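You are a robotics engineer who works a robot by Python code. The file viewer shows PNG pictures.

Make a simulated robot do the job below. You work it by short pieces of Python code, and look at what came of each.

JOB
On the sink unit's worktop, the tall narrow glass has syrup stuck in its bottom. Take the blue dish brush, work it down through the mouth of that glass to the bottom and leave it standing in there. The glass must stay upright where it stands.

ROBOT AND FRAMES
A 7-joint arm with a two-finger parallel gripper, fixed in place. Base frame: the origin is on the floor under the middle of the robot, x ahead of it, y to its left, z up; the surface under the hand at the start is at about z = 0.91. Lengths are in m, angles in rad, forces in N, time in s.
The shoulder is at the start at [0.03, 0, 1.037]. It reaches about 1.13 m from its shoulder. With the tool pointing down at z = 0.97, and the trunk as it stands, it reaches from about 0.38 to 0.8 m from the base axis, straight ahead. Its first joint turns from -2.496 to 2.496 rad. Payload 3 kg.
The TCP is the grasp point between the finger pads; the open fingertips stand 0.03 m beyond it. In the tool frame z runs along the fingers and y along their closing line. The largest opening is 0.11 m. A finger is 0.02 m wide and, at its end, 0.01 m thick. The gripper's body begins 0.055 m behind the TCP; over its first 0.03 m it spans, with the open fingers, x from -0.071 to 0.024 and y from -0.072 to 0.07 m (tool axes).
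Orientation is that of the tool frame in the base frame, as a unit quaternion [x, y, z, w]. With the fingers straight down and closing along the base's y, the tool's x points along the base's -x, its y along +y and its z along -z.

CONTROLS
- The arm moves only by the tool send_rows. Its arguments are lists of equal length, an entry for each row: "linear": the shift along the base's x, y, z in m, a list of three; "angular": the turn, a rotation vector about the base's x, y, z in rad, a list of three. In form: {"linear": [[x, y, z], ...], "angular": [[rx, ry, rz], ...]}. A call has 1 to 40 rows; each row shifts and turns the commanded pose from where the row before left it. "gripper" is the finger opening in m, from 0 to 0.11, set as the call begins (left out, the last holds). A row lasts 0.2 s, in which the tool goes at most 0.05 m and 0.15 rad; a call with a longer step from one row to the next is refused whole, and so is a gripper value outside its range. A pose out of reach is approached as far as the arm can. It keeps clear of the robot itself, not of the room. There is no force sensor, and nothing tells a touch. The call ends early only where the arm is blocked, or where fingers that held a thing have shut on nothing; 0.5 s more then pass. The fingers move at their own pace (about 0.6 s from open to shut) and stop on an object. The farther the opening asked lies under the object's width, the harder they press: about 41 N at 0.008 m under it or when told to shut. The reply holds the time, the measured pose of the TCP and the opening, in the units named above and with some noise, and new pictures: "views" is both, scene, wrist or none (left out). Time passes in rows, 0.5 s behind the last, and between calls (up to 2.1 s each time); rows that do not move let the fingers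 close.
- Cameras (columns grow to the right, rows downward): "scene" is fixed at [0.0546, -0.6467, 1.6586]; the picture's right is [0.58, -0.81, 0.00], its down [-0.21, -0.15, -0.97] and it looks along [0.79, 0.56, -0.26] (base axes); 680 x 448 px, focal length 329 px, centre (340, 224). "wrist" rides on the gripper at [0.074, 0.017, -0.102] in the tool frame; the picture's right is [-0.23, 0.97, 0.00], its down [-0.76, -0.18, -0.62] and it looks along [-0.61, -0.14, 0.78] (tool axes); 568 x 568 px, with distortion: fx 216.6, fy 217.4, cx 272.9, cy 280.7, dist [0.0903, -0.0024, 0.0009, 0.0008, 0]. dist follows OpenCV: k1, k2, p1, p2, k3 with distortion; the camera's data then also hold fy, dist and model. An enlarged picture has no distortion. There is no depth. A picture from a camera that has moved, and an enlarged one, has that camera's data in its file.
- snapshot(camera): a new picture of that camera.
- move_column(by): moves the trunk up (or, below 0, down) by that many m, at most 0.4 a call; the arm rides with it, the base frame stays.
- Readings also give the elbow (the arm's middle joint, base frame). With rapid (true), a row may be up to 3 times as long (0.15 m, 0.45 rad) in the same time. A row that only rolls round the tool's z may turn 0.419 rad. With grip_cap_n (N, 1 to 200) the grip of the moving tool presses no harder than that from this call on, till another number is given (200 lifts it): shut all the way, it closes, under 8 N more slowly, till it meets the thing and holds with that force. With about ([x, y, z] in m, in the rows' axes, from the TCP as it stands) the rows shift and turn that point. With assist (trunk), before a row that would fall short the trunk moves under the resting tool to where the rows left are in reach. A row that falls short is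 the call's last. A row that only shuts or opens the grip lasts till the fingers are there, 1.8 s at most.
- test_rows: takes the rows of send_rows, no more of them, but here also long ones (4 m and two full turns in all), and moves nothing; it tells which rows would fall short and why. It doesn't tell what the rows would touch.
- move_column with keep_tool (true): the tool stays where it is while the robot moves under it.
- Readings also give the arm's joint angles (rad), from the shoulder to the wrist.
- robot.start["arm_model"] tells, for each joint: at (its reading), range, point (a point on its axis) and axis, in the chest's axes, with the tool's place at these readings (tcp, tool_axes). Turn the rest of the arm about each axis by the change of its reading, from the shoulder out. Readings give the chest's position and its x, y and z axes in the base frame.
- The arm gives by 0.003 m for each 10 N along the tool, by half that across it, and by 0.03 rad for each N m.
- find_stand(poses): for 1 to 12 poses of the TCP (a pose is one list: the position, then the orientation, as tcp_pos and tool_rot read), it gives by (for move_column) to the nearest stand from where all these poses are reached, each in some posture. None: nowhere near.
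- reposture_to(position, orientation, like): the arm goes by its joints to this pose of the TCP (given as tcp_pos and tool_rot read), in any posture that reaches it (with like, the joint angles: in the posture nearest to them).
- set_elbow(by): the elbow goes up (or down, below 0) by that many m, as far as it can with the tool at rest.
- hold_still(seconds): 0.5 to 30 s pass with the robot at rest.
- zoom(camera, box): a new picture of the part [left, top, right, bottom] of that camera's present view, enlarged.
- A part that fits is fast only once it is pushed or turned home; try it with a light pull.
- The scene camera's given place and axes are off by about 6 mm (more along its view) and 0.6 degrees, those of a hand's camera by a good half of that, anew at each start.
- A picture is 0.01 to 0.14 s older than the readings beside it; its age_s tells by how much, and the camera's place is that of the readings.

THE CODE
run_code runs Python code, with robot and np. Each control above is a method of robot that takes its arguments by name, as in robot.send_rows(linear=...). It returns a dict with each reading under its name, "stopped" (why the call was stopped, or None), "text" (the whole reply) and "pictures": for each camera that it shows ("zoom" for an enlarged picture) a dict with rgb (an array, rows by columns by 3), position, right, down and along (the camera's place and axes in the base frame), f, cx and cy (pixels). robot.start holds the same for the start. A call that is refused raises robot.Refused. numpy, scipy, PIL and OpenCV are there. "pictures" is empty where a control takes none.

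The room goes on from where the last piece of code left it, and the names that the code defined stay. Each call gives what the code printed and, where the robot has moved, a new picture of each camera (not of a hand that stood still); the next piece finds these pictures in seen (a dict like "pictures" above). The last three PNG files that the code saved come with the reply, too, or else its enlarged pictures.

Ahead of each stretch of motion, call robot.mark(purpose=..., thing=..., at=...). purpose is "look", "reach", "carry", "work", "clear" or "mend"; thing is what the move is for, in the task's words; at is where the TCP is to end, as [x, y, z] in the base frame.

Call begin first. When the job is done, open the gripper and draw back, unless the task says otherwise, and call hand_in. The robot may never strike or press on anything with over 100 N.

Request:
begin()

```text
The code runs in /workdir/runs/start0.
clock: 0.0
tcp_pos: [0.2926, 0.6063, 1.1888]
tool_rot: [-0.001, 1.0, 0.001, 0.0]
opening: 0.11
joint angles: [-1.222, 0.291, 0.038, 0.155, -0.049, 0.548, 1.159]
elbow: [0.1951, 0.3886, 1.471]
trunk travel left (down, up): [-0.416, 0.074]
chest position: [0.0011, 0.0004, 1.1213]
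chest axes: [[1.0, 0.0004, -0.0003], [-0.0004, 1.0, -0.0001], [0.0003, 0.0001, 1.0]]
at 0 s; pictures: scene, wrist
```

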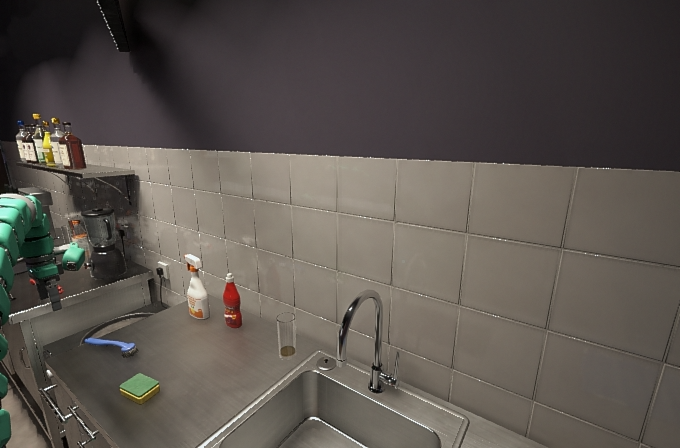

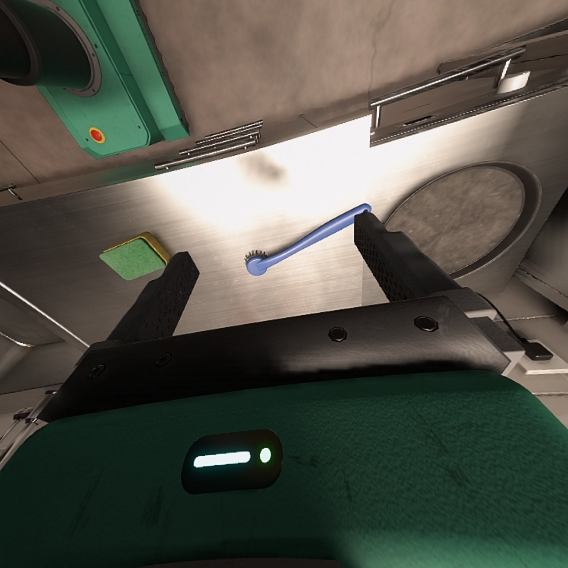

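```python
print(robot.start.keys())
print(robot.start['arm_model'])
for k,p in robot.start['pictures'].items():
    print(k,{a:b for a,b in p.items() if a!='rgb'})
from PIL import Image
Z={}
def zz(name,cam,box):
    r=robot.zoom(camera=cam,box=box)
    p=r['pictures']['zoom']; Z[name]=p
    print(name,p['rgb'].shape,{a:b for a,b in p.items() if a!='rgb'})
    Image.fromarray(p['rgb']).save(name+'.png')
    return p
zz('s_brush','scene',[70,310,160,380])
zz('s_glass','scene',[250,300,330,370])
zz('w_brush','wrist',[230,170,390,310])
```

```text
dict_keys(['stopped', 'text', 'clock', 'tcp_pos', 'tool_rot', 'opening', 'joint angles', 'elbow', 'trunk travel left (down, up)', 'chest position', 'chest axes', 'pictures', 'arm_model'])
{'at': [-1.22191, 0.29164, 0.0384, 0.15551, -0.04939, 0.54768, 1.15838], 'range': [[-2.46091, 2.46091], [-0.41888, 0.64577], [-0.62832, 0.62832], [-0.29671, 0.64577], [-2.86234, 2.86234], [-0.68068, 0.68068], [-3.00197, 3.00197]], 'point': [[0.0297, -0.0001, -0.0835], [0.0502, 0.0566, 0.1305], [0.0905, 0.1594, 0.2228], [0.197, 0.39, 0.3489], [0.2257, 0.4558, 0.3541], [0.2915, 0.6065, 0.2643], [0.2915, 0.6065, 0.2043]], 'axis': [[0.0003, 0.0001, -1.0], [-2.8192, 1.0257, -0.0008], [0.4389, 1.205, -1.5347], [-3.6672, 1.5852, 0.1959], [0.399, 0.9141, 0.0725], [-2.7495, 1.2002, -0.0009], [0.0003, 0.0, -1.0]], 'slides': [False, False, False, False, False, False, False], 'tcp': [0.2916, 0.6065, 0.0693], 'tool_axes': [[-1.0, -0.0008, -0.0003], [-0.0008, 1.0, 0.0], [0.0003, 0.0, -1.0]]}
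scene {'position': array([ 0.0546, -0.6467,  1.6586]), 'right': array([ 0.5823, -0.813 ,  0.    ]), 'down': array([-0.2116, -0.1516, -0.9655]), 'along': array([ 0.785 ,  0.5622, -0.2603]), 'f': 329.1, 'cx': 340.0, 'cy': 224.0, 'age_s': 0.016}
wrist {'position': array([0.2192, 0.6234, 1.2888]), 'right': array([ 0.225 ,  0.9744, -0.    ]), 'down': array([ 0.7617, -0.1759,  0.6236]), 'along': array([ 0.6076, -0.1403, -0.7817]), 'f': 216.6, 'cx': 272.9, 'cy': 280.7, 'fy': 217.4, 'dist': array([ 0.0903, -0.0024,  0.0009,  0.0008,  0.    ]), 'model': 'radial', 'age_s': 0.024}
s_brush (448, 680, 3) {'position': array([ 0.0546, -0.6467,  1.6586]), 'right': array([ 0.5823, -0.813 ,  0.    ]), 'down': array([-0.2116, -0.1516, -0.9655]), 'along': array([ 0.785 ,  0.5622, -0.2603]), 'f': 2105.9, 'cx': 1780.0, 'cy': -550.4, 'age_s': 0.016}
s_glass (448, 680, 3) {'position': array([ 0.0546, -0.6467,  1.6586]), 'right': array([ 0.5823, -0.813 ,  0.    ]), 'down': array([-0.2116, -0.1516, -0.9655]), 'along': array([ 0.785 ,  0.5622, -0.2603]), 'f': 2105.9, 'cx': 660.0, 'cy': -486.4, 'age_s': 0.016}
w_brush (568, 568, 3) {'position': array([0.2192, 0.6234, 1.2888]), 'right': array([ 0.225 ,  0.9744, -0.    ]), 'down': array([ 0.7617, -0.1759,  0.6236]), 'along': array([ 0.6076, -0.1403, -0.7817]), 'f': 785.5, 'cx': 154.8, 'cy': 426.6, 'age_s': 0.024}
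at 0 s; pictures: s_brush.png, s_glass.png, w_brush.png
```

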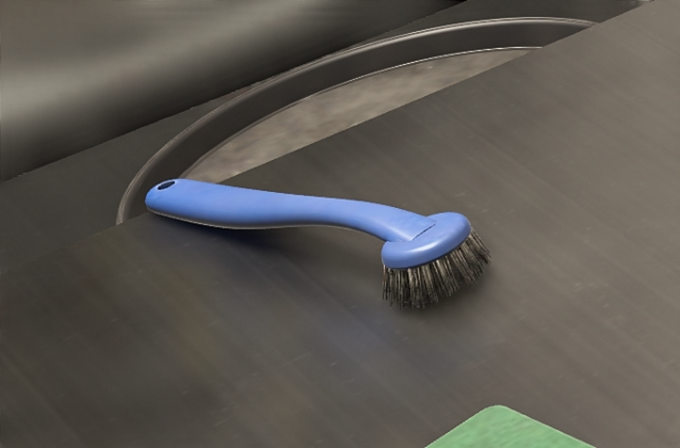

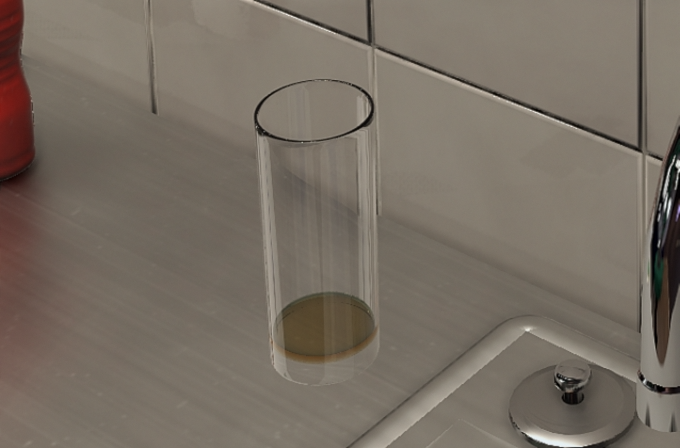

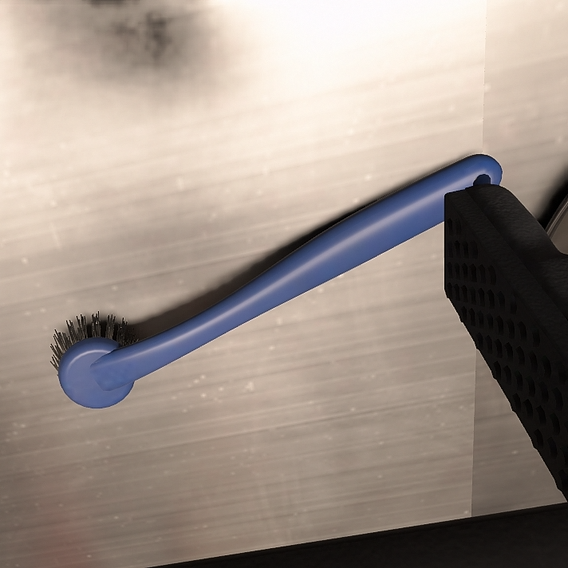

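```python
import cv2
from scipy.spatial.transform import Rotation as Rot
np.set_printoptions(precision=4,suppress=True)
def ray(p,u,v):
    if 'dist' in p and p.get('dist') is not None:
        K=np.array([[p['f'],0,p['cx']],[0,p.get('fy',p['f']),p['cy']],[0,0,1]])
        x,y=cv2.undistortPoints(np.array([[[u,v]]],float),K,np.array(p['dist']))[0,0]
    else:
        x=(u-p['cx'])/p['f'];y=(v-p['cy'])/p['f']
    d=np.array(p['along'])+x*np.array(p['right'])+y*np.array(p['down'])
    return np.array(p['position']),d/np.linalg.norm(d)
def atz(p,u,v,z):
    o,d=ray(p,u,v);return o+d*(z-o[2])/d[2]
def tri(*rs):
    A=0;b=0
    for o,d in rs:
        M=np.eye(3)-np.outer(d,d);A=A+M;b=b+M@o
    x=np.linalg.solve(A,b)
    return x,[round(float(np.linalg.norm(np.cross(x-o,d))),4) for o,d in rs]
def proj(p,X):
    X=np.atleast_2d(X)-np.array(p['position'])
    c=np.stack([X@np.array(p['right']),X@np.array(p['down']),X@np.array(p['along'])],1)
    if 'dist' in p and p.get('dist') is not None:
        K=np.array([[p['f'],0,p['cx']],[0,p.get('fy',p['f']),p['cy']],[0,0,1]])
        return cv2.projectPoints(c,np.zeros(3),np.zeros(3),K,np.array(p['dist']))[0][:,0]
    return np.stack([p['cx']+p['f']*c[:,0]/c[:,2],p['cy']+p['f']*c[:,1]/c[:,2]],1)
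sb,wb,sg=Z['s_brush'],Z['w_brush'],Z['s_glass']
print('hole',tri(ray(sb,165,185),ray(wb,482,180)))
print('head',tri(ray(sb,427,235),ray(wb,96,374)))
print('neck end',tri(ray(sb,425,230),ray(wb,98,377)))
for z in (0.9,0.91,0.92):
    print(z,'glass bottom',atz(sg,327,353,z),atz(sg,327,386,z),atz(sg,275,358,z),atz(sg,379,348,z))
    print('bristles',atz(sb,420,307,z),atz(wb,95,315,z))
for z in (1.02,1.04,1.05,1.06,1.07): print(z,atz(sg,314,110,z),atz(sg,254,119,z),atz(sg,374,102,z))
zz('s_wide','scene',[0,180,400,448]);
zz('s_glass2','scene',[258,305,316,365]);
zz('w_wide','wrist',[0,100,300,400]);
```

```text
hole (array([0.3834, 0.7406, 0.9292]), [0.0053, 0.0053])
head (array([0.4405, 0.5395, 0.9447]), [0.0035, 0.0035])
neck end (array([0.4406, 0.5407, 0.9476]), [0.0037, 0.0037])
0.9 glass bottom [0.7702 0.0945 0.9   ] [0.75   0.0748 0.9   ] [0.7502 0.115  0.9   ] [0.7903 0.0739 0.9   ]
bristles [0.4294 0.5439 0.9   ] [0.4346 0.5387 0.9   ]
0.91 glass bottom [0.7608 0.0847 0.91  ] [0.7408 0.0653 0.91  ] [0.7411 0.1049 0.91  ] [0.7806 0.0644 0.91  ]
bristles [0.4244 0.5282 0.91  ] [0.4291 0.5409 0.91  ]
0.92 glass bottom [0.7513 0.0749 0.92  ] [0.7317 0.0557 0.92  ] [0.7319 0.0949 0.92  ] [0.7709 0.0549 0.92  ]
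bristles [0.4195 0.5125 0.92  ] [0.4236 0.5431 0.92  ]
1.02 [0.8077 0.1344 1.02  ] [0.7811 0.1552 1.02  ] [0.8338 0.1126 1.02  ]
1.04 [0.7841 0.1099 1.04  ] [0.7584 0.13   1.04  ] [0.8094 0.0888 1.04  ]
1.05 [0.7723 0.0977 1.05  ] [0.747  0.1175 1.05  ] [0.7972 0.0769 1.05  ]
1.06 [0.7605 0.0855 1.06  ] [0.7356 0.1049 1.06  ] [0.785 0.065 1.06 ]
1.07 [0.7487 0.0733 1.07  ] [0.7242 0.0924 1.07  ] [0.7728 0.0532 1.07  ]
s_wide (448, 680, 3) {'position': array([ 0.0546, -0.6467,  1.6586]), 'right': array([ 0.5823, -0.813 ,  0.    ]), 'down': array([-0.2116, -0.1516, -0.9655]), 'along': array([ 0.785 ,  0.5622, -0.2603]), 'f': 550.1, 'cx': 568.4, 'cy': 73.6, 'age_s': 0.016}
s_glass2 (448, 680, 3) {'position': array([ 0.0546, -0.6467,  1.6586]), 'right': array([ 0.5823, -0.813 ,  0.    ]), 'down': array([-0.2116, -0.1516, -0.9655]), 'along': array([ 0.785 ,  0.5622, -0.2603]), 'f': 2456.9, 'cx': 735.7, 'cy': -604.8, 'age_s': 0.016}
w_wide (568, 568, 3) {'position': array([0.2192, 0.6234, 1.2888]), 'right': array([ 0.225 ,  0.9744, -0.    ]), 'down': array([ 0.7617, -0.1759,  0.6236]), 'along': array([ 0.6076, -0.1403, -0.7817]), 'f': 429.7, 'cx': 500.9, 'cy': 338.5, 'age_s': 0.024}
at 0 s; pictures: s_wide.png, s_glass2.png, w_wide.png
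```

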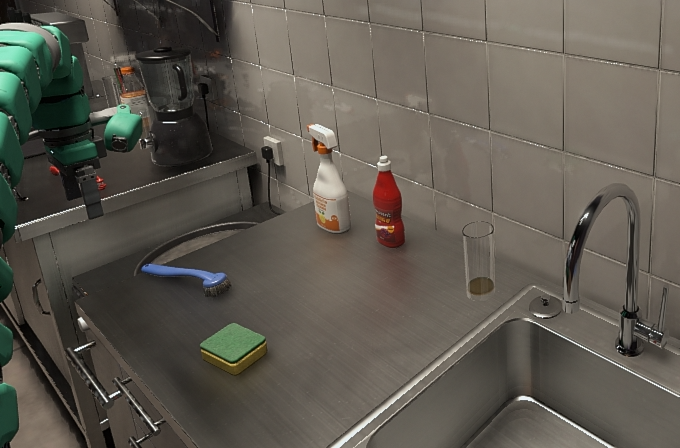

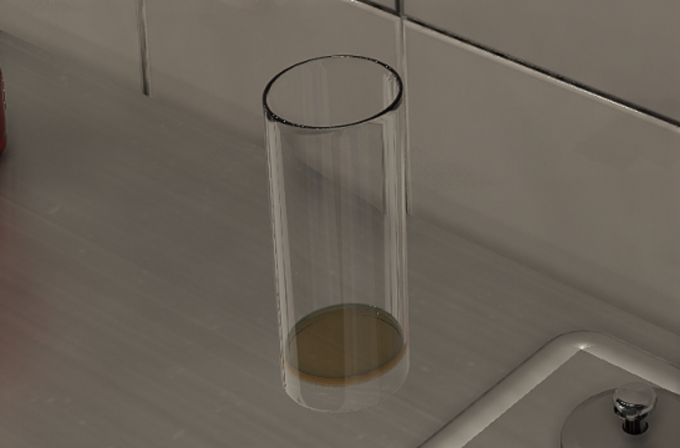

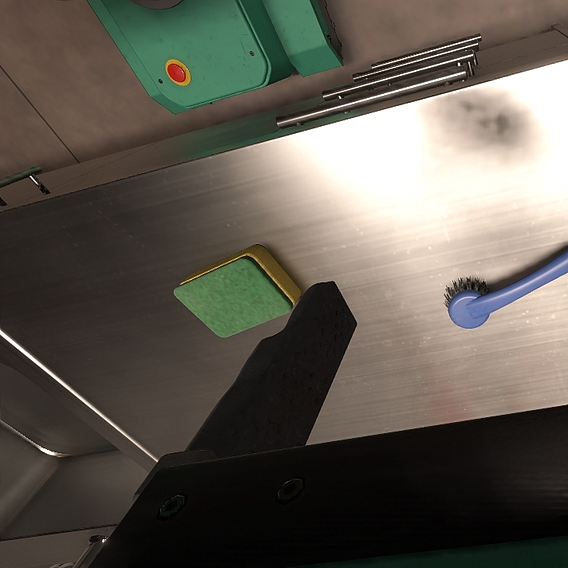

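```python
zz('s_hand','scene',[0,200,130,320]);
zz('w_head','wrist',[222,226,302,306]);
zz('w_tail','wrist',[295,175,385,265]);
```

```text
s_hand (448, 680, 3) {'position': array([ 0.0546, -0.6467,  1.6586]), 'right': array([ 0.5823, -0.813 ,  0.    ]), 'down': array([-0.2116, -0.1516, -0.9655]), 'along': array([ 0.785 ,  0.5622, -0.2603]), 'f': 1228.5, 'cx': 1269.3, 'cy': 89.6, 'age_s': 0.016}
w_head (568, 568, 3) {'position': array([0.2192, 0.6234, 1.2888]), 'right': array([ 0.225 ,  0.9744, -0.    ]), 'down': array([ 0.7617, -0.1759,  0.6236]), 'along': array([ 0.6076, -0.1403, -0.7817]), 'f': 1542.9, 'cx': 360.9, 'cy': 387.4, 'age_s': 0.024}
w_tail (568, 568, 3) {'position': array([0.2192, 0.6234, 1.2888]), 'right': array([ 0.225 ,  0.9744, -0.    ]), 'down': array([ 0.7617, -0.1759,  0.6236]), 'along': array([ 0.6076, -0.1403, -0.7817]), 'f': 1400.3, 'cx': -139.6, 'cy': 667.1, 'age_s': 0.024}
at 0 s; pictures: s_hand.png, w_head.png, w_tail.png
```

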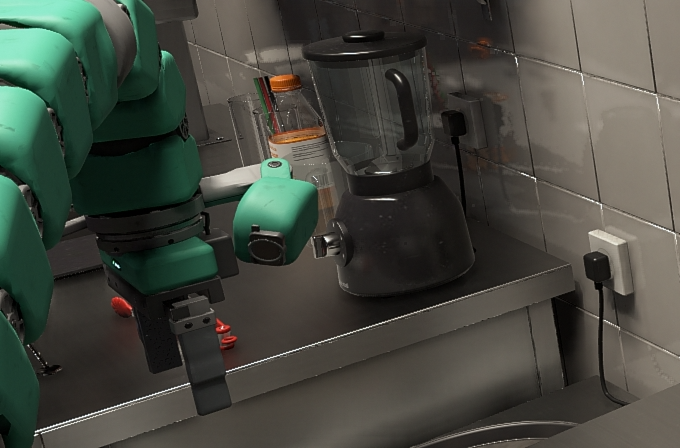

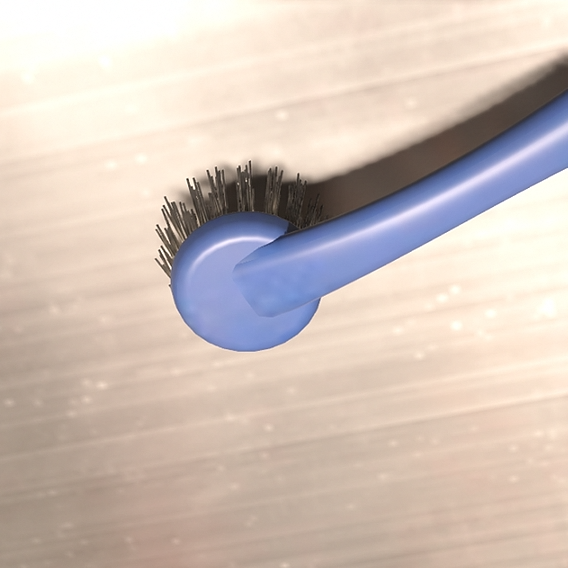

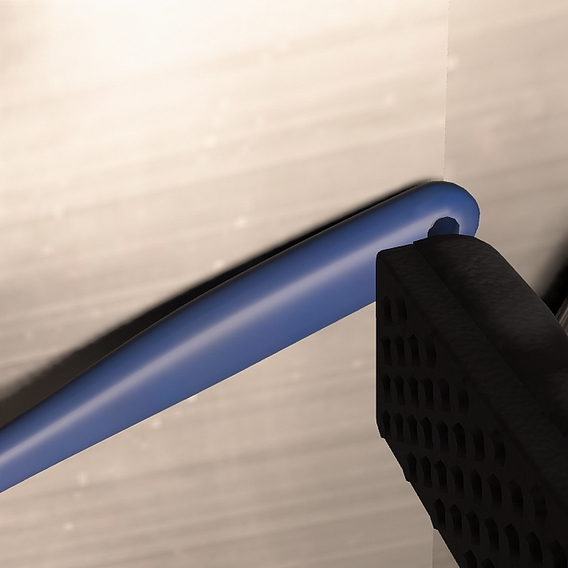

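```python
sh=Z['s_hand']
def aty(p,u,v,y):
    o,d=ray(p,u,v);return o+d*(y-o[1])/d[1]
def atx(p,u,v,x):
    o,d=ray(p,u,v);return o+d*(x-o[0])/d[0]
T0=np.array(robot.start['tcp_pos'])
for y in (0.5,0.55,0.606):
    print(y,[aty(sh,u,v,y)-T0 for u,v in [(275,220),(320,205),(270,265),(275,162)]])
print('tips',proj(sh,[T0+[dx,dy,-0.03] for dy in(-0.065,0.055) for dx in (-0.01,0.01)]))
print('cam',proj(sh,[[0.2192,0.6234,1.2888]]), 'axis',proj(sh,[T0+[0,0,z] for z in (0,0.055,0.085,0.135,0.195)]))
sw=Z['s_wide']
print('wall',atz(sw,437,228,0.91),atz(sw,490,253,0.91),atz(sw,670,345,0.91))
print('tap base',atz(sw,629,352,0.915))
tb=atz(sw,629,352,0.915)
print('tap top',aty(sw,617,184,tb[1]),'spout',aty(sw,572,311,tb[1]))
print('bottles',atz(sw,333,227,0.91),atz(sw,391,241,0.91))
print('corner',atz(sw,75,278,0.91),atz(sw,310,205,0.91),atz(sw,190,440,0.91))
w0=robot.start['pictures']['wrist']
print('corner wrist',atz(w0,370,115,0.91),atz(w0,362,300,0.91),atz(w0,160,173,0.91), tri(ray(w0,370,115),ray(sw,75,278)))
print('next top',[aty(sw,20,230,y) for y in (0.9,1.0,1.1,1.2)],atx(sw,256,153,0.87))
zz('w_right','wrist',[340,50,568,400]);
zz('s_left','scene',[0,250,190,400]);
```

```text
0.5 [array([ 0.0394, -0.1063,  0.1243]), array([ 0.0693, -0.1063,  0.1276]), array([ 0.0302, -0.1063,  0.0899]), array([ 0.0472, -0.1063,  0.1695])]
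0.55 [array([ 0.0515, -0.0563,  0.1093]), array([ 0.0827, -0.0563,  0.1127]), array([ 0.0419, -0.0563,  0.0734]), array([ 0.0596, -0.0563,  0.1564])]
0.606 [array([ 0.065 , -0.0003,  0.0924]), array([ 0.0977, -0.0003,  0.096 ]), array([ 0.055 , -0.0003,  0.0548]), array([ 0.0735, -0.0003,  0.1418])]
tips [[221.738  409.2599]
 [252.7188 398.9668]
 [174.6506 367.2138]
 [204.3573 358.1984]]
cam [[ 44.4291 259.1482]] axis [[202.5555 348.1057]
 [187.2718 286.5234]
 [178.7492 252.1833]
 [164.2426 193.7319]
 [146.3169 121.5041]]
wall [0.881  0.3591 0.91  ] [0.8785 0.1715 0.91  ] [ 0.8555 -0.304   0.91  ]
tap base [ 0.7914 -0.2536  0.915 ]
tap top [ 0.7332 -0.2536  1.2705] spout [ 0.6125 -0.2536  1.1171]
bottles [0.7287 0.5801 0.91  ] [0.7744 0.4047 0.91  ]
corner [0.2772 0.8468 0.91  ] [0.7575 0.7377 0.91  ] [0.2564 0.1989 0.91  ]
corner wrist [0.2669 0.7458 0.91  ] [0.6177 0.7477 0.91  ] [0.2656 0.4321 0.91  ] (array([0.2593, 0.7262, 0.9704]), [0.0, 0.0])
next top [array([0.2225, 0.9   , 1.0365]), array([0.2334, 1.    , 0.9962]), array([0.2442, 1.1   , 0.956 ]), array([0.2551, 1.2   , 0.9158])] [0.87   1.2813 0.8896]
w_right (568, 568, 3) {'position': array([0.2192, 0.6234, 1.2888]), 'right': array([ 0.225 ,  0.9744, -0.    ]), 'down': array([ 0.7617, -0.1759,  0.6236]), 'along': array([ 0.6076, -0.1403, -0.7817]), 'f': 377.4, 'cx': 110.3, 'cy': 367.9, 'age_s': 0.024}
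s_left (448, 680, 3) {'position': array([ 0.0546, -0.6467,  1.6586]), 'right': array([ 0.5823, -0.813 ,  0.    ]), 'down': array([-0.2116, -0.1516, -0.9655]), 'along': array([ 0.785 ,  0.5622, -0.2603]), 'f': 982.8, 'cx': 1015.5, 'cy': -77.7, 'age_s': 0.016}
at 0 s; pictures: w_right.png, s_left.png
```

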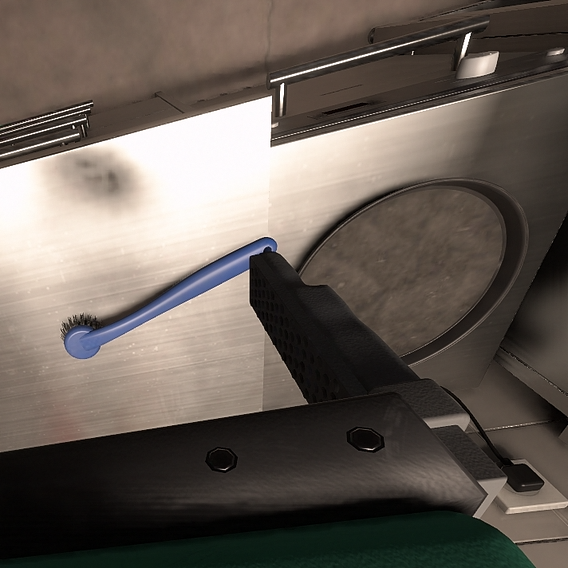

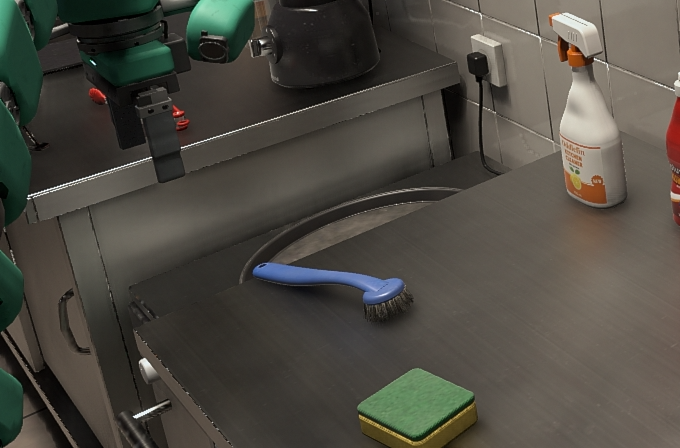

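```python
from scipy.optimize import least_squares
am=robot.start['arm_model']
Q0=np.array(am['at']);RNG=np.array(am['range']);PT=np.array(am['point']);AX=np.array(am['axis'])
CH0=np.array(robot.start['chest position'])
def fk(q,ch=CH0):
    R=np.eye(3);t=np.zeros(3);pts=[]
    for i in range(7):
        pts.append(R@PT[i]+t+ch)
        Ri=Rot.from_rotvec(AX[i]*(q[i]-Q0[i])).as_matrix()
        t=R@(PT[i]-Ri@PT[i])+t;R=R@Ri
    return R@np.array(am['tcp'])+t+ch,R@np.array(am['tool_axes']).T,np.array(pts)
def ik(p,R,q0,ch=CH0):
    def f(q):
        a,b,_=fk(q,ch)
        return np.r_[a-p,0.2*Rot.from_matrix(b@R.T).as_rotvec(),1e-3*(q-q0)*np.linalg.norm(AX,axis=1)]
    s=least_squares(f,np.clip(q0,RNG[:,0]+1e-4,RNG[:,1]-1e-4),bounds=(RNG[:,0],RNG[:,1]))
    return s.x,np.linalg.norm(s.fun[:6])
hole=atz(Z['w_tail'],445,228,0.924);head=atz(Z['w_head'],247,283,0.943)
print(hole,head,np.linalg.norm(hole-head))
h=head-hole;h[2]=0;h/=np.linalg.norm(h);print(h,np.degrees(np.arctan2(h[1],h[0])))
UP=np.array([0,0,1.])
def graspR(lean,opt):
    z=-UP*np.cos(lean)-h*np.sin(lean)
    x=(h*np.cos(lean)-UP*np.sin(lean))*(1 if opt==1 else -1)
    return np.stack([x,np.cross(z,x),z],1)
for s in (0.14,0.155):
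  for lean in (0,10,15,20,25):
    for opt in (1,2):
        R=graspR(np.radians(lean),opt);g=head-h*s;g[2]=0.925;p=g-R[:,2]*0.018
        q0=Q0.copy();q0[6]=-0.8 if opt==1 else 2.3
        q,e=ik(p,R,q0,CH0-[0,0,0.1])
        r=robot.find_stand(poses=[list(p)+list(Rot.from_matrix(R).as_quat())])
        print(s,lean,opt,q,round(e,4),r['text'][:150].replace('\n',' | '))
```

```text
[0.3919 0.7435 0.924 ] [0.4456 0.5393 0.943 ] 0.21194924172167576
[ 0.2544 -0.9671  0.    ] -75.26345220532976
0.14 0 1 [-1.0716  0.4791  0.0064 -0.0653 -0.0015  0.6239 -0.7698] 0.027 by: None
0.14 0 2 [-1.0717  0.4791  0.0064 -0.0653 -0.0015  0.6238  2.3718] 0.0271 by: None
0.14 10 1 [-1.0387  0.4806  0.0197 -0.0642  0.1267  0.6022 -0.788 ] 0.0085 by: 0.0
0.14 10 2 [-1.0388  0.4806  0.0197 -0.0642  0.1267  0.6021  2.3537] 0.0086 by: 0.0
0.14 15 1 [-1.0298  0.4732  0.0324 -0.0449  0.1908  0.5753 -0.8171] 0.0001 by: 0.0
0.14 15 2 [-1.03    0.4739  0.0325 -0.0463  0.191   0.5764  2.3252] 0.0001 by: 0.0
0.14 20 1 [-1.0543  0.4384  0.0703  0.0327  0.24    0.4927 -0.9101] 0.0 by: 0.0
0.14 20 2 [-1.0565  0.4386  0.0718  0.0322  0.2395  0.4932  2.2311] 0.0 by: 0.0
0.14 25 1 [-1.064   0.4247  0.1004  0.0702  0.305   0.4449 -0.9985] 0.0 by: 0.0
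0.14 25 2 [-1.067   0.4248  0.1024  0.0698  0.3041  0.4454  2.1426] 0.0 by: 0.0
0.155 0 1 [-1.0849  0.4793  0.0064 -0.0653 -0.0015  0.6147 -0.7565] 0.0348 by: None
0.155 0 2 [-1.085   0.4793  0.0064 -0.0653 -0.0015  0.6147  2.3851] 0.0349 by: None
0.155 10 1 [-1.053   0.481   0.0192 -0.0644  0.1239  0.5927 -0.7738] 0.0161 by: 0.0
0.155 10 2 [-1.0531  0.481   0.0192 -0.0644  0.1238  0.5927  2.3679] 0.0162 by: 0.0
0.155 15 1 [-1.036   0.4826  0.0259 -0.0631  0.1906  0.5806 -0.7898] 0.0073 by: 0.0
0.155 15 2 [-1.0361  0.4826  0.0259 -0.0631  0.1906  0.5805  2.3518] 0.0073 by: 0.0
0.155 20 1 [-1.0357  0.4673  0.0448 -0.026   0.2527  0.5382 -0.8422] 0.0001 by: 0.0
0.155 20 2 [-1.0365  0.4677  0.0453 -0.0268  0.2527  0.5389  2.2998] 0.0001 by: 0.0
0.155 25 1 [-1.0547  0.4407  0.0796  0.0374  0.312   0.4686 -0.9438] 0.0 by: 0.0
0.155 25 2 [-1.0571  0.4409  0.0812  0.037   0.3114  0.4691  2.1974] 0.0 by: 0.0
at 0 s; pictures: scene, wrist
```

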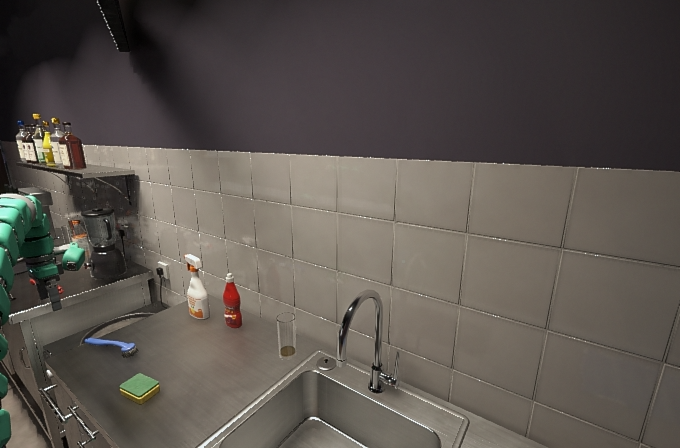

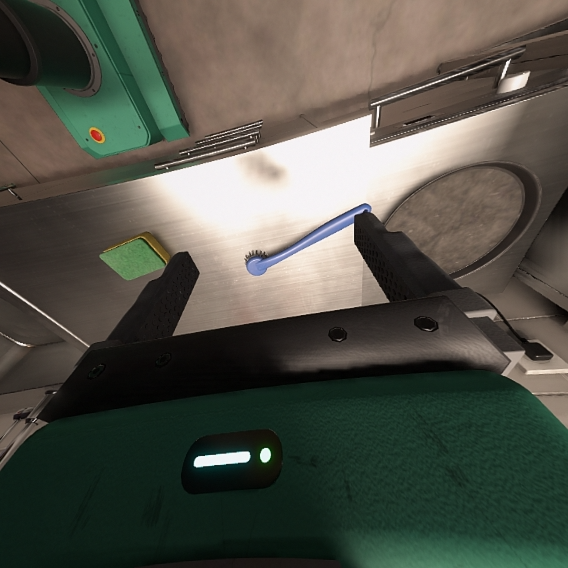

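```python
G=np.array([0.76,0.085,0.91])
def placeR(lean,opt,az):
    a=np.array([np.cos(az),np.sin(az),0])
    z=a*np.cos(lean)+UP*np.sin(lean)
    x=(-UP*np.cos(lean)+a*np.sin(lean))*(1 if opt==1 else -1)
    return np.stack([x,np.cross(z,x),z],1)
R0=Rot.from_quat(robot.start['tool_rot']).as_matrix()
def rows(poses):
    L=[list(b[0]-a[0]) for a,b in zip(poses,poses[1:])]
    A=[list(Rot.from_matrix(b[1]@a[1].T).as_rotvec()) for a,b in zip(poses,poses[1:])]
    return dict(linear=L,angular=A)
s=0.15
for lean in (10,15,20):
  for opt,az in ((1,0),(1,20),(2,30)):
    l=np.radians(lean)
    R=graspR(l,opt);g=head-h*s;g[2]=0.925;p=g-R[:,2]*0.018
    Rp=placeR(l,opt,np.radians(az));pl=G+UP*(0.018+s+0.025)-Rp[:,2]*0.018
    P=[(T0,R0),(p+UP*0.08,R),(p,R),(p+UP*0.12-np.array([0.02,0.04,0]),R),(pl+UP*0.17,Rp),(pl,Rp),(pl-Rp[:,2]*0.06,Rp)]
    r=robot.test_rows(**rows(P))
    print(lean,opt,az,r['text'])
    q=Q0.copy();q[6]=-0.8 if opt==1 else 2.3
    for pp,RR in P[1:]:
        q,e=ik(pp,RR,q);print('   ',q,round(e,4),fk(q)[2][[3,5]].ravel())
```

```text
10 1 0 every row is in reach
    [-1.048   0.4906  0.0191 -0.0644  0.125   0.5856 -0.7818] 0.0142 [0.2842 0.4132 1.2282 0.4065 0.6319 1.214 ]
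    [-1.0469  0.5298  0.0179 -0.0646  0.1256  0.5398 -0.7942] 0.0209 [0.2812 0.4084 1.1786 0.4015 0.6243 1.1353]
    [-1.0334  0.4     0.0133  0.0794  0.1181  0.5017 -0.8209] 0.0 [0.2827 0.4033 1.343  0.3969 0.6086 1.2548]
    [-0.7534  0.2135  0.5933  0.2789 -0.4664 -0.2187 -0.4456] 0.0 [ 0.3976 -0.01    1.411   0.5503  0.085   1.236 ]
    [-0.8216  0.3958  0.554   0.2322 -0.392  -0.2912 -0.0469] 0.0 [0.4399 0.0737 1.291  0.5502 0.085  1.066 ]
    [-0.8508  0.371   0.6283  0.2875 -0.4747 -0.3525 -0.1524] 0.0 [0.4244 0.047  1.2944 0.4912 0.085  1.0555]
10 1 20 every row is in reach
    [-1.048   0.4906  0.0191 -0.0644  0.125   0.5856 -0.7818] 0.0142 [0.2842 0.4132 1.2282 0.4065 0.6319 1.214 ]
    [-1.0469  0.5298  0.0179 -0.0646  0.1256  0.5398 -0.7942] 0.0209 [0.2812 0.4084 1.1786 0.4015 0.6243 1.1353]
    [-1.0334  0.4     0.0133  0.0794  0.1181  0.5017 -0.8209] 0.0 [0.2827 0.4033 1.343  0.3969 0.6086 1.2548]
    [-0.5255  0.2536  0.425   0.3218 -0.8041 -0.2447  0.0934] 0.0 [ 0.4236 -0.0147  1.4428  0.5629  0.0133  1.236 ]
    [-0.5844  0.4122  0.4173  0.2686 -0.713  -0.341   0.2433] 0.0 [0.4726 0.0441 1.298  0.5629 0.0132 1.066 ]
    [-0.5771  0.3983  0.4807  0.3227 -0.7916 -0.3918  0.117 ] 0.0 [ 0.4616  0.0075  1.3018  0.5074 -0.007   1.0555]
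10 2 30 would fall short: row 4, 5, 6 (row 4: joint 3, 7 at its end (1 is at the shoulder); short by 0.061 m and 0.175 rad; another posture of the arm reaches the last pose; with assist the robot looks for a place from which the rows are in reach)
    [-1.0481  0.4906  0.0191 -0.0644  0.125   0.5855  2.3599] 0.0142 [0.2841 0.4133 1.2282 0.4064 0.6319 1.214 ]
    [-1.047   0.5298  0.0179 -0.0646  0.1256  0.5397  2.3474] 0.0209 [0.2812 0.4084 1.1786 0.4015 0.6243 1.1354]
    [-1.0335  0.4001  0.0133  0.0791  0.1181  0.5019  2.3209] 0.0 [0.2827 0.4034 1.3429 0.3969 0.6087 1.2548]
    [-0.3973  0.2876  0.6283  0.4234  1.8084  0.3559 -0.0427] 0.0001 [ 0.3886 -0.1371  1.3511  0.5784 -0.0199  1.2361]
    [-0.4613  0.4321  0.5895  0.3799  1.8955  0.4848  0.0658] 0.0 [ 0.4301 -0.089   1.2564  0.5783 -0.0199  1.0661]
    [-0.3544  0.4312  0.6283  0.4277  1.7296  0.4976 -0.0923] 0.0 [ 0.4027 -0.1448  1.2516  0.5272 -0.0494  1.0556]
15 1 0 every row is in reach
    [-1.0305  0.4922  0.0257 -0.063   0.1925  0.5733 -0.7999] 0.0054 [0.2943 0.4067 1.2261 0.4173 0.6248 1.2103]
    [-1.0287  0.5321  0.0239 -0.0635  0.194   0.5271 -0.8194] 0.0125 [0.2911 0.4015 1.1758 0.4118 0.6168 1.1309]
    [-1.0159  0.3872  0.0222  0.1117  0.183   0.4542 -0.8771] 0.0 [0.2918 0.3929 1.3587 0.4015 0.591  1.2507]
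    [-0.7237  0.2435  0.5533  0.2832 -0.4631 -0.2638 -0.3538] 0.0 [0.4113 0.0037 1.4073 0.5543 0.085  1.2178]
    [-0.7801  0.4218  0.5102  0.2304 -0.3281 -0.3296 -0.0172] 0.0 [0.4503 0.0807 1.2761 0.5543 0.085  1.0478]
    [-0.8354  0.4094  0.5836  0.2781 -0.4015 -0.3902 -0.078 ] 0.0 [0.4355 0.0654 1.2749 0.4963 0.085  1.0323]
15 1 20 every row is in reach
    [-1.0305  0.4922  0.0257 -0.063   0.1925  0.5733 -0.7999] 0.0054 [0.2943 0.4067 1.2261 0.4173 0.6248 1.2103]
    [-1.0287  0.5321  0.0239 -0.0635  0.194   0.5271 -0.8194] 0.0125 [0.2911 0.4015 1.1758 0.4118 0.6168 1.1309]
    [-1.0159  0.3872  0.0222  0.1117  0.183   0.4542 -0.8771] 0.0 [0.2918 0.3929 1.3587 0.4015 0.591  1.2507]
    [-0.4963  0.2772  0.393   0.3204 -0.748  -0.2922  0.1082] 0.0 [ 0.437  -0.0049  1.4317  0.5667  0.0146  1.2178]
    [-0.5431  0.4334  0.3755  0.2619 -0.6319 -0.377   0.248 ] 0.0 [0.4811 0.049  1.2812 0.5667 0.0146 1.0478]
    [-0.5513  0.4295  0.4352  0.3105 -0.7055 -0.4337  0.1549] 0.0 [ 0.4727  0.0212  1.2787  0.5122 -0.0052  1.0323]
15 2 30 would fall short: row 4, 5, 6 (row 4: joint 3, 7 at its end (1 is at the shoulder); short by 0.062 m and 0.175 rad; another posture of the arm reaches the last pose; with assist the robot looks for a place from which the rows are in reach)
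    [-1.0307  0.4922  0.0257 -0.063   0.1925  0.5732  2.3418] 0.0055 [0.2942 0.4067 1.2261 0.4173 0.6248 1.2104]
    [-1.0288  0.532   0.0239 -0.0635  0.194   0.5271  2.3223] 0.0126 [0.2911 0.4015 1.1758 0.4117 0.6169 1.1309]
    [-1.0159  0.3873  0.0222  0.1115  0.183   0.4544  2.2647] 0.0 [0.2918 0.3929 1.3586 0.4015 0.5911 1.2508]
    [-0.4116  0.3026  0.6283  0.4152  1.8031  0.3974 -0.02  ] 0.0001 [ 0.3944 -0.1302  1.3413  0.5819 -0.0179  1.2179]
    [-0.4757  0.4506  0.574   0.3703  1.9494  0.5267  0.094 ] 0.0 [ 0.4365 -0.0768  1.2438  0.5818 -0.0179  1.0479]
    [-0.4053  0.4521  0.6283  0.4069  1.7675  0.5434 -0.0306] 0.0 [ 0.4092 -0.1258  1.2367  0.5316 -0.0468  1.0324]
20 1 0 every row is in reach
    [-1.0397  0.4679  0.0517 -0.0069  0.2527  0.5139 -0.8713] 0.0 [0.3027 0.4015 1.2568 0.426  0.6138 1.2051]
    [-1.0096  0.5349  0.0302 -0.0618  0.2672  0.5136 -0.8514] 0.0048 [0.3012 0.3939 1.1722 0.4221 0.6087 1.1252]
    [-1.0034  0.3785  0.0368  0.1386  0.2535  0.4126 -0.9523] 0.0 [0.3016 0.3825 1.3693 0.406  0.5739 1.2451]
    [-0.6975  0.2713  0.5168  0.2828 -0.4466 -0.3055 -0.2818] 0.0 [0.4242 0.0172 1.4    0.5599 0.085  1.2001]
    [-0.7379  0.4452  0.4669  0.2251 -0.2643 -0.3637  0.0057] 0.0 [0.4593 0.0864 1.26   0.5599 0.085  1.0301]
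    [-0.8057  0.4441  0.5338  0.2673 -0.3172 -0.424  -0.0212] 0.0 [0.4459 0.0797 1.2537 0.5035 0.085  1.0096]
20 1 20 every row is in reach
    [-1.0397  0.4679  0.0517 -0.0069  0.2527  0.5139 -0.8713] 0.0 [0.3027 0.4015 1.2568 0.426  0.6138 1.2051]
    [-1.0096  0.5349  0.0302 -0.0618  0.2672  0.5136 -0.8514] 0.0048 [0.3012 0.3939 1.1722 0.4221 0.6087 1.1252]
    [-1.0034  0.3785  0.0368  0.1386  0.2535  0.4126 -0.9523] 0.0 [0.3016 0.3825 1.3693 0.406  0.5739 1.2451]
    [-0.4694  0.2998  0.3611  0.3159 -0.6914 -0.3356  0.1257] 0.0 [0.4496 0.0051 1.4189 0.5719 0.0165 1.2001]
    [-0.5021  0.4529  0.3344  0.2524 -0.5545 -0.4083  0.2545] 0.0 [0.4881 0.0531 1.2638 0.5719 0.0165 1.0301]
    [-0.5196  0.4571  0.3883  0.2958 -0.6162 -0.4684  0.1889] 0.0 [ 0.4816  0.0322  1.2552  0.519  -0.0027  1.0096]
20 2 30 would fall short: row 4, 5, 6 (row 4: joint 7 at its end (1 is at the shoulder); short by 0.078 m and 0.209 rad; another posture of the arm reaches the last pose; with assist the robot looks for a place from which the rows are in reach)
    [-1.0411  0.4682  0.0526 -0.0075  0.2525  0.5144  2.2703] 0.0 [0.3025 0.4016 1.2565 0.426  0.6139 1.2052]
    [-1.0097  0.5349  0.0302 -0.0618  0.2672  0.5135  2.2903] 0.0048 [0.3011 0.394  1.1723 0.422  0.6087 1.1252]
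    [-1.0034  0.3785  0.0366  0.1385  0.2535  0.4128  2.1896] 0.0 [0.3016 0.3825 1.3692 0.406  0.574  1.2452]
    [-0.4329  0.3177  0.6283  0.4044  1.8084  0.4382  0.0077] 0.0 [ 0.4006 -0.1209  1.3312  0.5867 -0.0151  1.2002]
    [-0.4899  0.4695  0.5545  0.3597  2.0194  0.567   0.1266] 0.0 [ 0.4431 -0.0629  1.2304  0.5866 -0.0151  1.0302]
    [-0.465   0.4749  0.6256  0.385   1.8401  0.5885  0.0392] 0.0 [ 0.4157 -0.1027  1.2206  0.5378 -0.0433  1.0097]
at 0 s; pictures: scene, wrist
```

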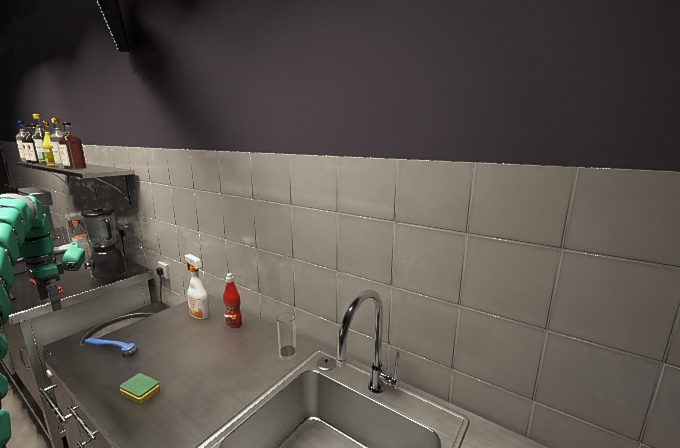

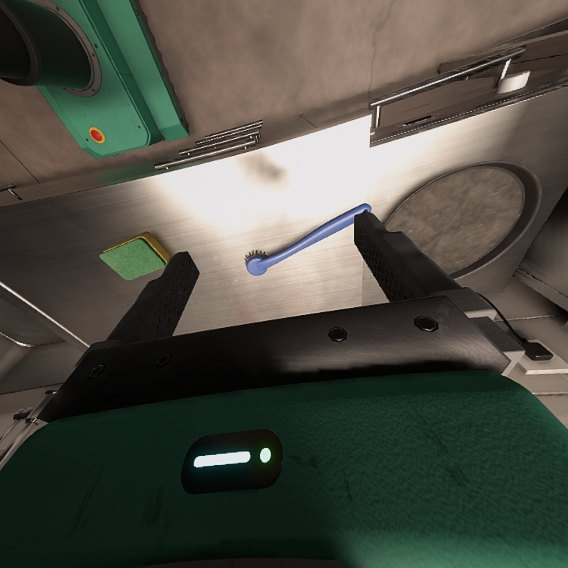

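```python
from scipy.spatial.transform import Slerp
CP=np.array([0.074,0.017,-0.102])
CR=R0.T@np.stack([w0['right'],w0['down'],w0['along']],1);print(CR, R0.T@(w0['position']-T0))
def wcam(p,R):
    M=R@CR;d=dict(w0);d.update(position=p+R@CP,right=M[:,0],down=M[:,1],along=M[:,2]);return d
for lean in (5,8,12):
  for az in (-30,-44):
    l=np.radians(lean);s=0.15
    R=graspR(l,1);g=head-h*s;g[2]=0.925;p=g-R[:,2]*0.018
    Rp=placeR(l,1,np.radians(az));pl=G+UP*(0.018+s+0.025)-Rp[:,2]*0.018
    Rm=placeR(np.radians(-40),1,np.radians(-10))
    P=[(T0,R0),(p-R[:,2]*0.08,R),(p,R),(p+UP*0.12-np.array([0.02,0.04,0]),R),(np.array([0.55,0.38,1.25]),Rm),(pl+UP*0.17,Rp),(pl,Rp),(pl-Rp[:,2]*0.06,Rp)]
    print(lean,az,robot.test_rows(**rows(P))['text'])
l=np.radians(12);Rg=graspR(l,1);pg=g-Rg[:,2]*0.018;pre=pg-Rg[:,2]*0.06
sl=Slerp([0,1],Rot.from_matrix([R0,Rg]))
for t in (0.3,0.4,0.5,0.6,0.7,1):
    c=wcam(T0+(pre-T0)*t,sl(t).as_matrix());print(t,c['position'],proj(c,[head,hole,G,[0.4,0.3,0.94]]).round().tolist())
for i in range(3):
    r=robot.snapshot(camera='wrist');print(r['text'],r['pictures']['wrist']['position'])
```

```text
[[-0.2269 -0.7613 -0.6073]
 [ 0.9739 -0.1762 -0.1431]
 [ 0.0019 -0.624   0.7814]] [ 0.0734  0.0174 -0.1   ]
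5 -30 every row is in reach
5 -44 every row is in reach
8 -30 every row is in reach
8 -44 every row is in reach
12 -30 every row is in reach
12 -44 every row is in reach
0.3 [0.2536 0.5942 1.2308] [[185.0, 238.0], [323.0, 236.0], [-129.0, 313.0], [-104.0, 120.0]]
0.4 [0.2711 0.5855 1.2102] [[160.0, 218.0], [312.0, 240.0], [-383.0, 249.0], [-322.0, -57.0]]
0.5 [0.2911 0.578  1.1895] [[133.0, 189.0], [303.0, 244.0], [-1043.0, 51.0], [-878.0, -577.0]]
0.6 [0.3136 0.5723 1.1686] [[107.0, 148.0], [296.0, 246.0], [6270.0, 2144.0], [12206.0, 12159.0]]
0.7 [0.338  0.5688 1.1478] [[82.0, 89.0], [290.0, 249.0], [-13274291.0, -6106620.0], [-2152658.0, -2998313.0]]
1 [0.4189 0.5739 1.0857] [[124.0, -334.0], [286.0, 266.0], [610.0, 732.0], [216.0, 1070.0]]
taken [0.2192 0.6234 1.2888]
taken [0.2192 0.6234 1.2888]
taken [0.2192 0.6234 1.2888]
at 0 s; pictures: scene, wrist
```

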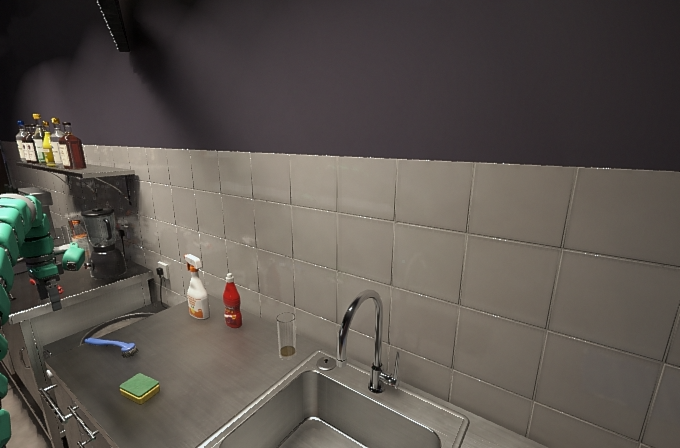

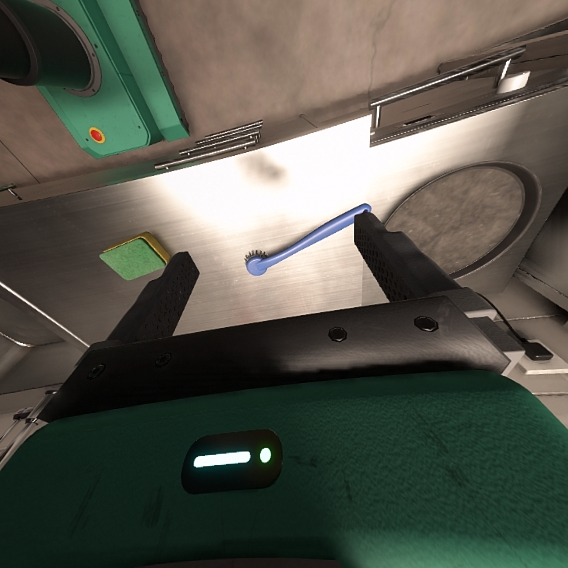

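```python
def zz(name,cam,box,save=True):
    p=robot.zoom(camera=cam,box=[float(b) for b in box])['pictures']['zoom']; Z[name]=p
    if save: Image.fromarray(p['rgb']).save(name+'.png')
    return p
S0=robot.start['pictures']['scene']
def zat(name,cam,X,half,save=True):
    c=S0 if cam=='scene' else robot.snapshot(camera='wrist')['pictures']['wrist']
    u,v=proj(c,X)[0];H,W=c['rgb'].shape[:2]
    u=np.clip(u,half,W-half);v=np.clip(v,half,H-half)
    return zz(name,cam,[round(u-half),round(v-half),round(u+half),round(v+half)],save)
zat('s_tips0','scene',T0,35,False);zat('s_head0','scene',head-[0,0,0.01],25,False);zat('s_sponge','scene',[0.4,0.3,0.93],35,False)
zz('w_sponge0','wrist',[90,210,190,310],False);zz('w_tipL0','wrist',[140,225,230,315],False);zz('w_tipR0','wrist',[330,190,420,280],False);zz('w_corner0','wrist',[330,80,420,170],False)
LOG=[dict(p=T0,R=R0,r=robot.start)]
CMD=[np.array([0.2926,0.6065,1.190]),Rot.from_quat([0,1,0,0]).as_matrix()]
def go(poses,**kw):
    global CMD
    r=robot.send_rows(**rows([tuple(CMD)]+list(poses)),views='both',**kw)
    CMD=list(poses[-1]);R=Rot.from_quat(r['tool_rot']).as_matrix()
    LOG.append(dict(p=np.array(r['tcp_pos']),R=R,r=r,cmd=tuple(CMD)))
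    print(r['text']);print('err',np.array(r['tcp_pos'])-CMD[0],Rot.from_matrix(R@CMD[1].T).as_rotvec())
    return r
def ease(n,k=2):
    w=np.array([min(1,(i+0.7)/(k+0.2),(n-i-0.3)/(k+0.2)) for i in range(n)]);return np.cumsum(w)/w.sum()
def line(p,R,n,k=2,frm=None):
    a=CMD if frm is None else frm
    sl=Slerp([0,1],Rot.from_matrix([a[1],R]))
    return [(a[0]+(p-a[0])*t,sl(min(t,1)).as_matrix()) for t in ease(n,k)]
LEAN=np.radians(9);Rg=graspR(LEAN,1);pg=g-Rg[:,2]*0.018;pre=pg-Rg[:,2]*0.06
sl=Slerp([0,1],Rot.from_matrix([R0,Rg]))
robot.mark(purpose='reach',thing='blue dish brush',at=[float(v) for v in pg])
r=go(line(T0+(pre-T0)*0.68,sl(0.64).as_matrix(),11),gripper=0.075)
zat('w_head1','wrist',head,55);zat('w_tail1','wrist',hole+h*0.04,60);zat('s_tips1','scene',CMD[0],35);
```

```text
clock: 3.4
tcp_pos: [0.3724, 0.6524, 1.0625]
tool_rot: [-0.55, 0.833, 0.042, 0.034]
opening: 0.0748
joint angles: [-1.091, 0.377, 0.014, 0.134, 0.033, 0.457, -0.106]
elbow: [0.2592, 0.424, 1.369]
joints allow a turn about the tool's z of: [3.316, -3.142]
trunk travel left (down, up): [-0.416, 0.074]
chest position: [0.0012, 0.0003, 1.1213]
chest axes: [[1.0, 0.0003, -0.0004], [-0.0003, 1.0, 0.0], [0.0004, 0.0, 1.0]]
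err [-0.0004  0.001   0.0007] [-0.0022 -0.0028 -0.0022]
at 3 s; pictures: scene, wrist, w_head1.png, w_tail1.png, s_tips1.png
```

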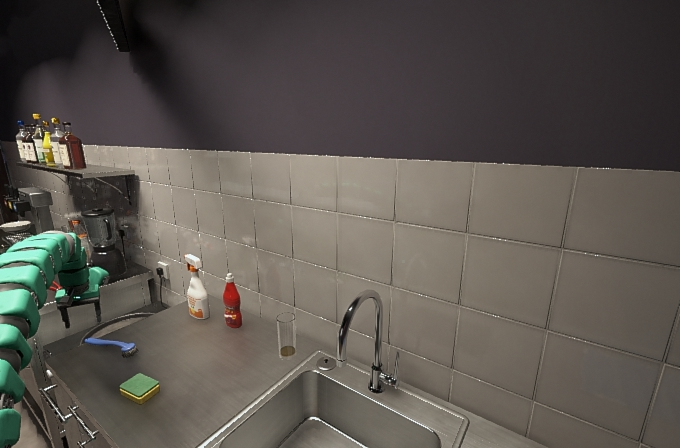

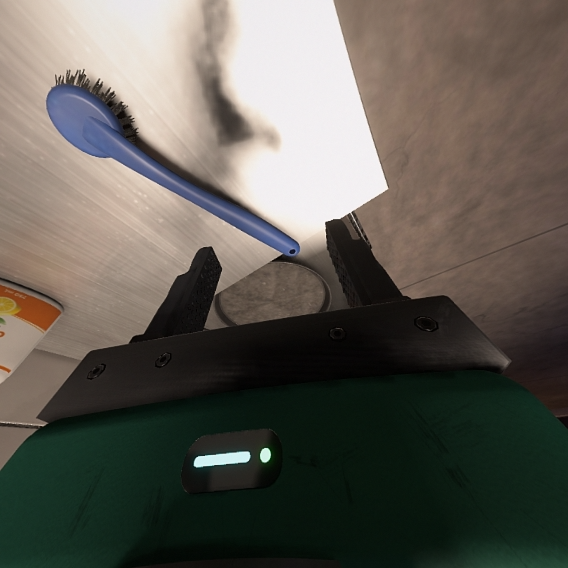

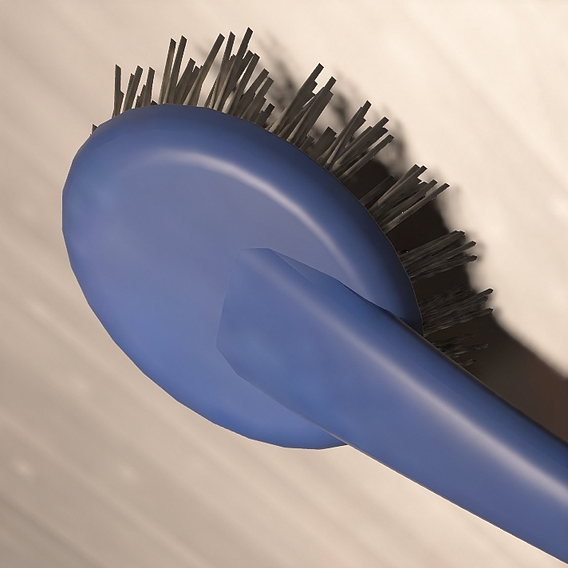

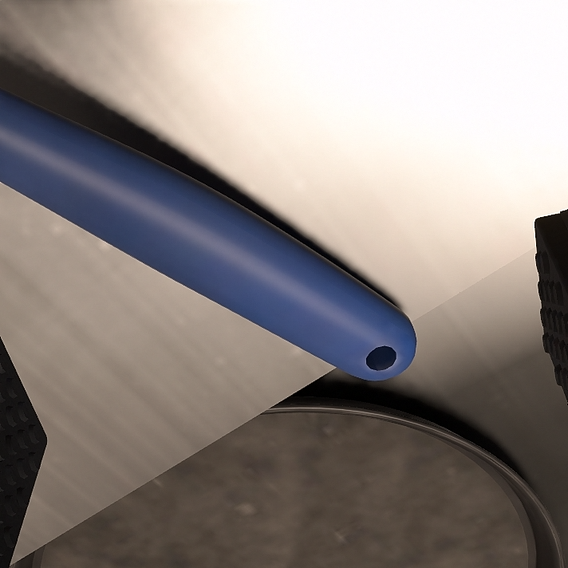

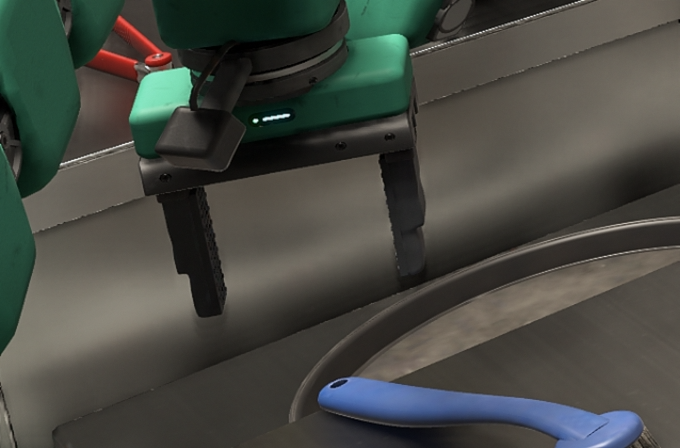

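```python
print('hole',tri(ray(Z['w_tail'],445,230),ray(Z['w_tail1'],381,358)))
print('neck end',tri(ray(Z['w_head'],243,293),ray(Z['w_head1'],226,296)))
zz('w_corner1','wrist',[345,145,435,235],False);zz('w_tipL1','wrist',[160,220,250,310],False);zz('w_tipR1','wrist',[300,195,390,285],False)
zz('w_all1','wrist',[30,40,320,280],False)
zz('w_screwL','wrist',[80,320,180,410],False);zz('w_screwR','wrist',[320,280,450,380],False)
W1=robot.snapshot(camera='wrist')['pictures']['wrist']
print(LOG[-1]['R'].T@(W1['position']-LOG[-1]['p']),CMD[1].T@(W1['position']-CMD[0]))
def gam(a,g=0.5): return (255*(a/255.)**g).astype(np.uint8)
def mont(fn,names,g=0.55,cols=2):
    ims=[gam(Z[n]['rgb'],g) for n in names]
    while len(ims)%cols: ims.append(ims[0]*0)
    Image.fromarray(np.vstack([np.hstack(ims[i:i+cols]) for i in range(0,len(ims),cols)])).save(fn)
mont('a.png',['w_tipL0','w_tipR0','w_tipL1','w_tipR1'])
mont('b.png',['w_corner0','w_corner1','w_screwL','w_screwR'],0.7)
mont('c.png',['s_tips0','s_tips1','s_head0','s_sponge'],0.65)
```

```text
hole (array([0.3978, 0.747 , 0.9151]), [0.0011, 0.0011])
neck end (array([0.4872, 0.5235, 0.8854]), [0.0006, 0.0006])
[ 0.0748  0.0169 -0.1008] [ 0.0738  0.0182 -0.1014]
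at 3 s; pictures: a.png, b.png, c.png
```

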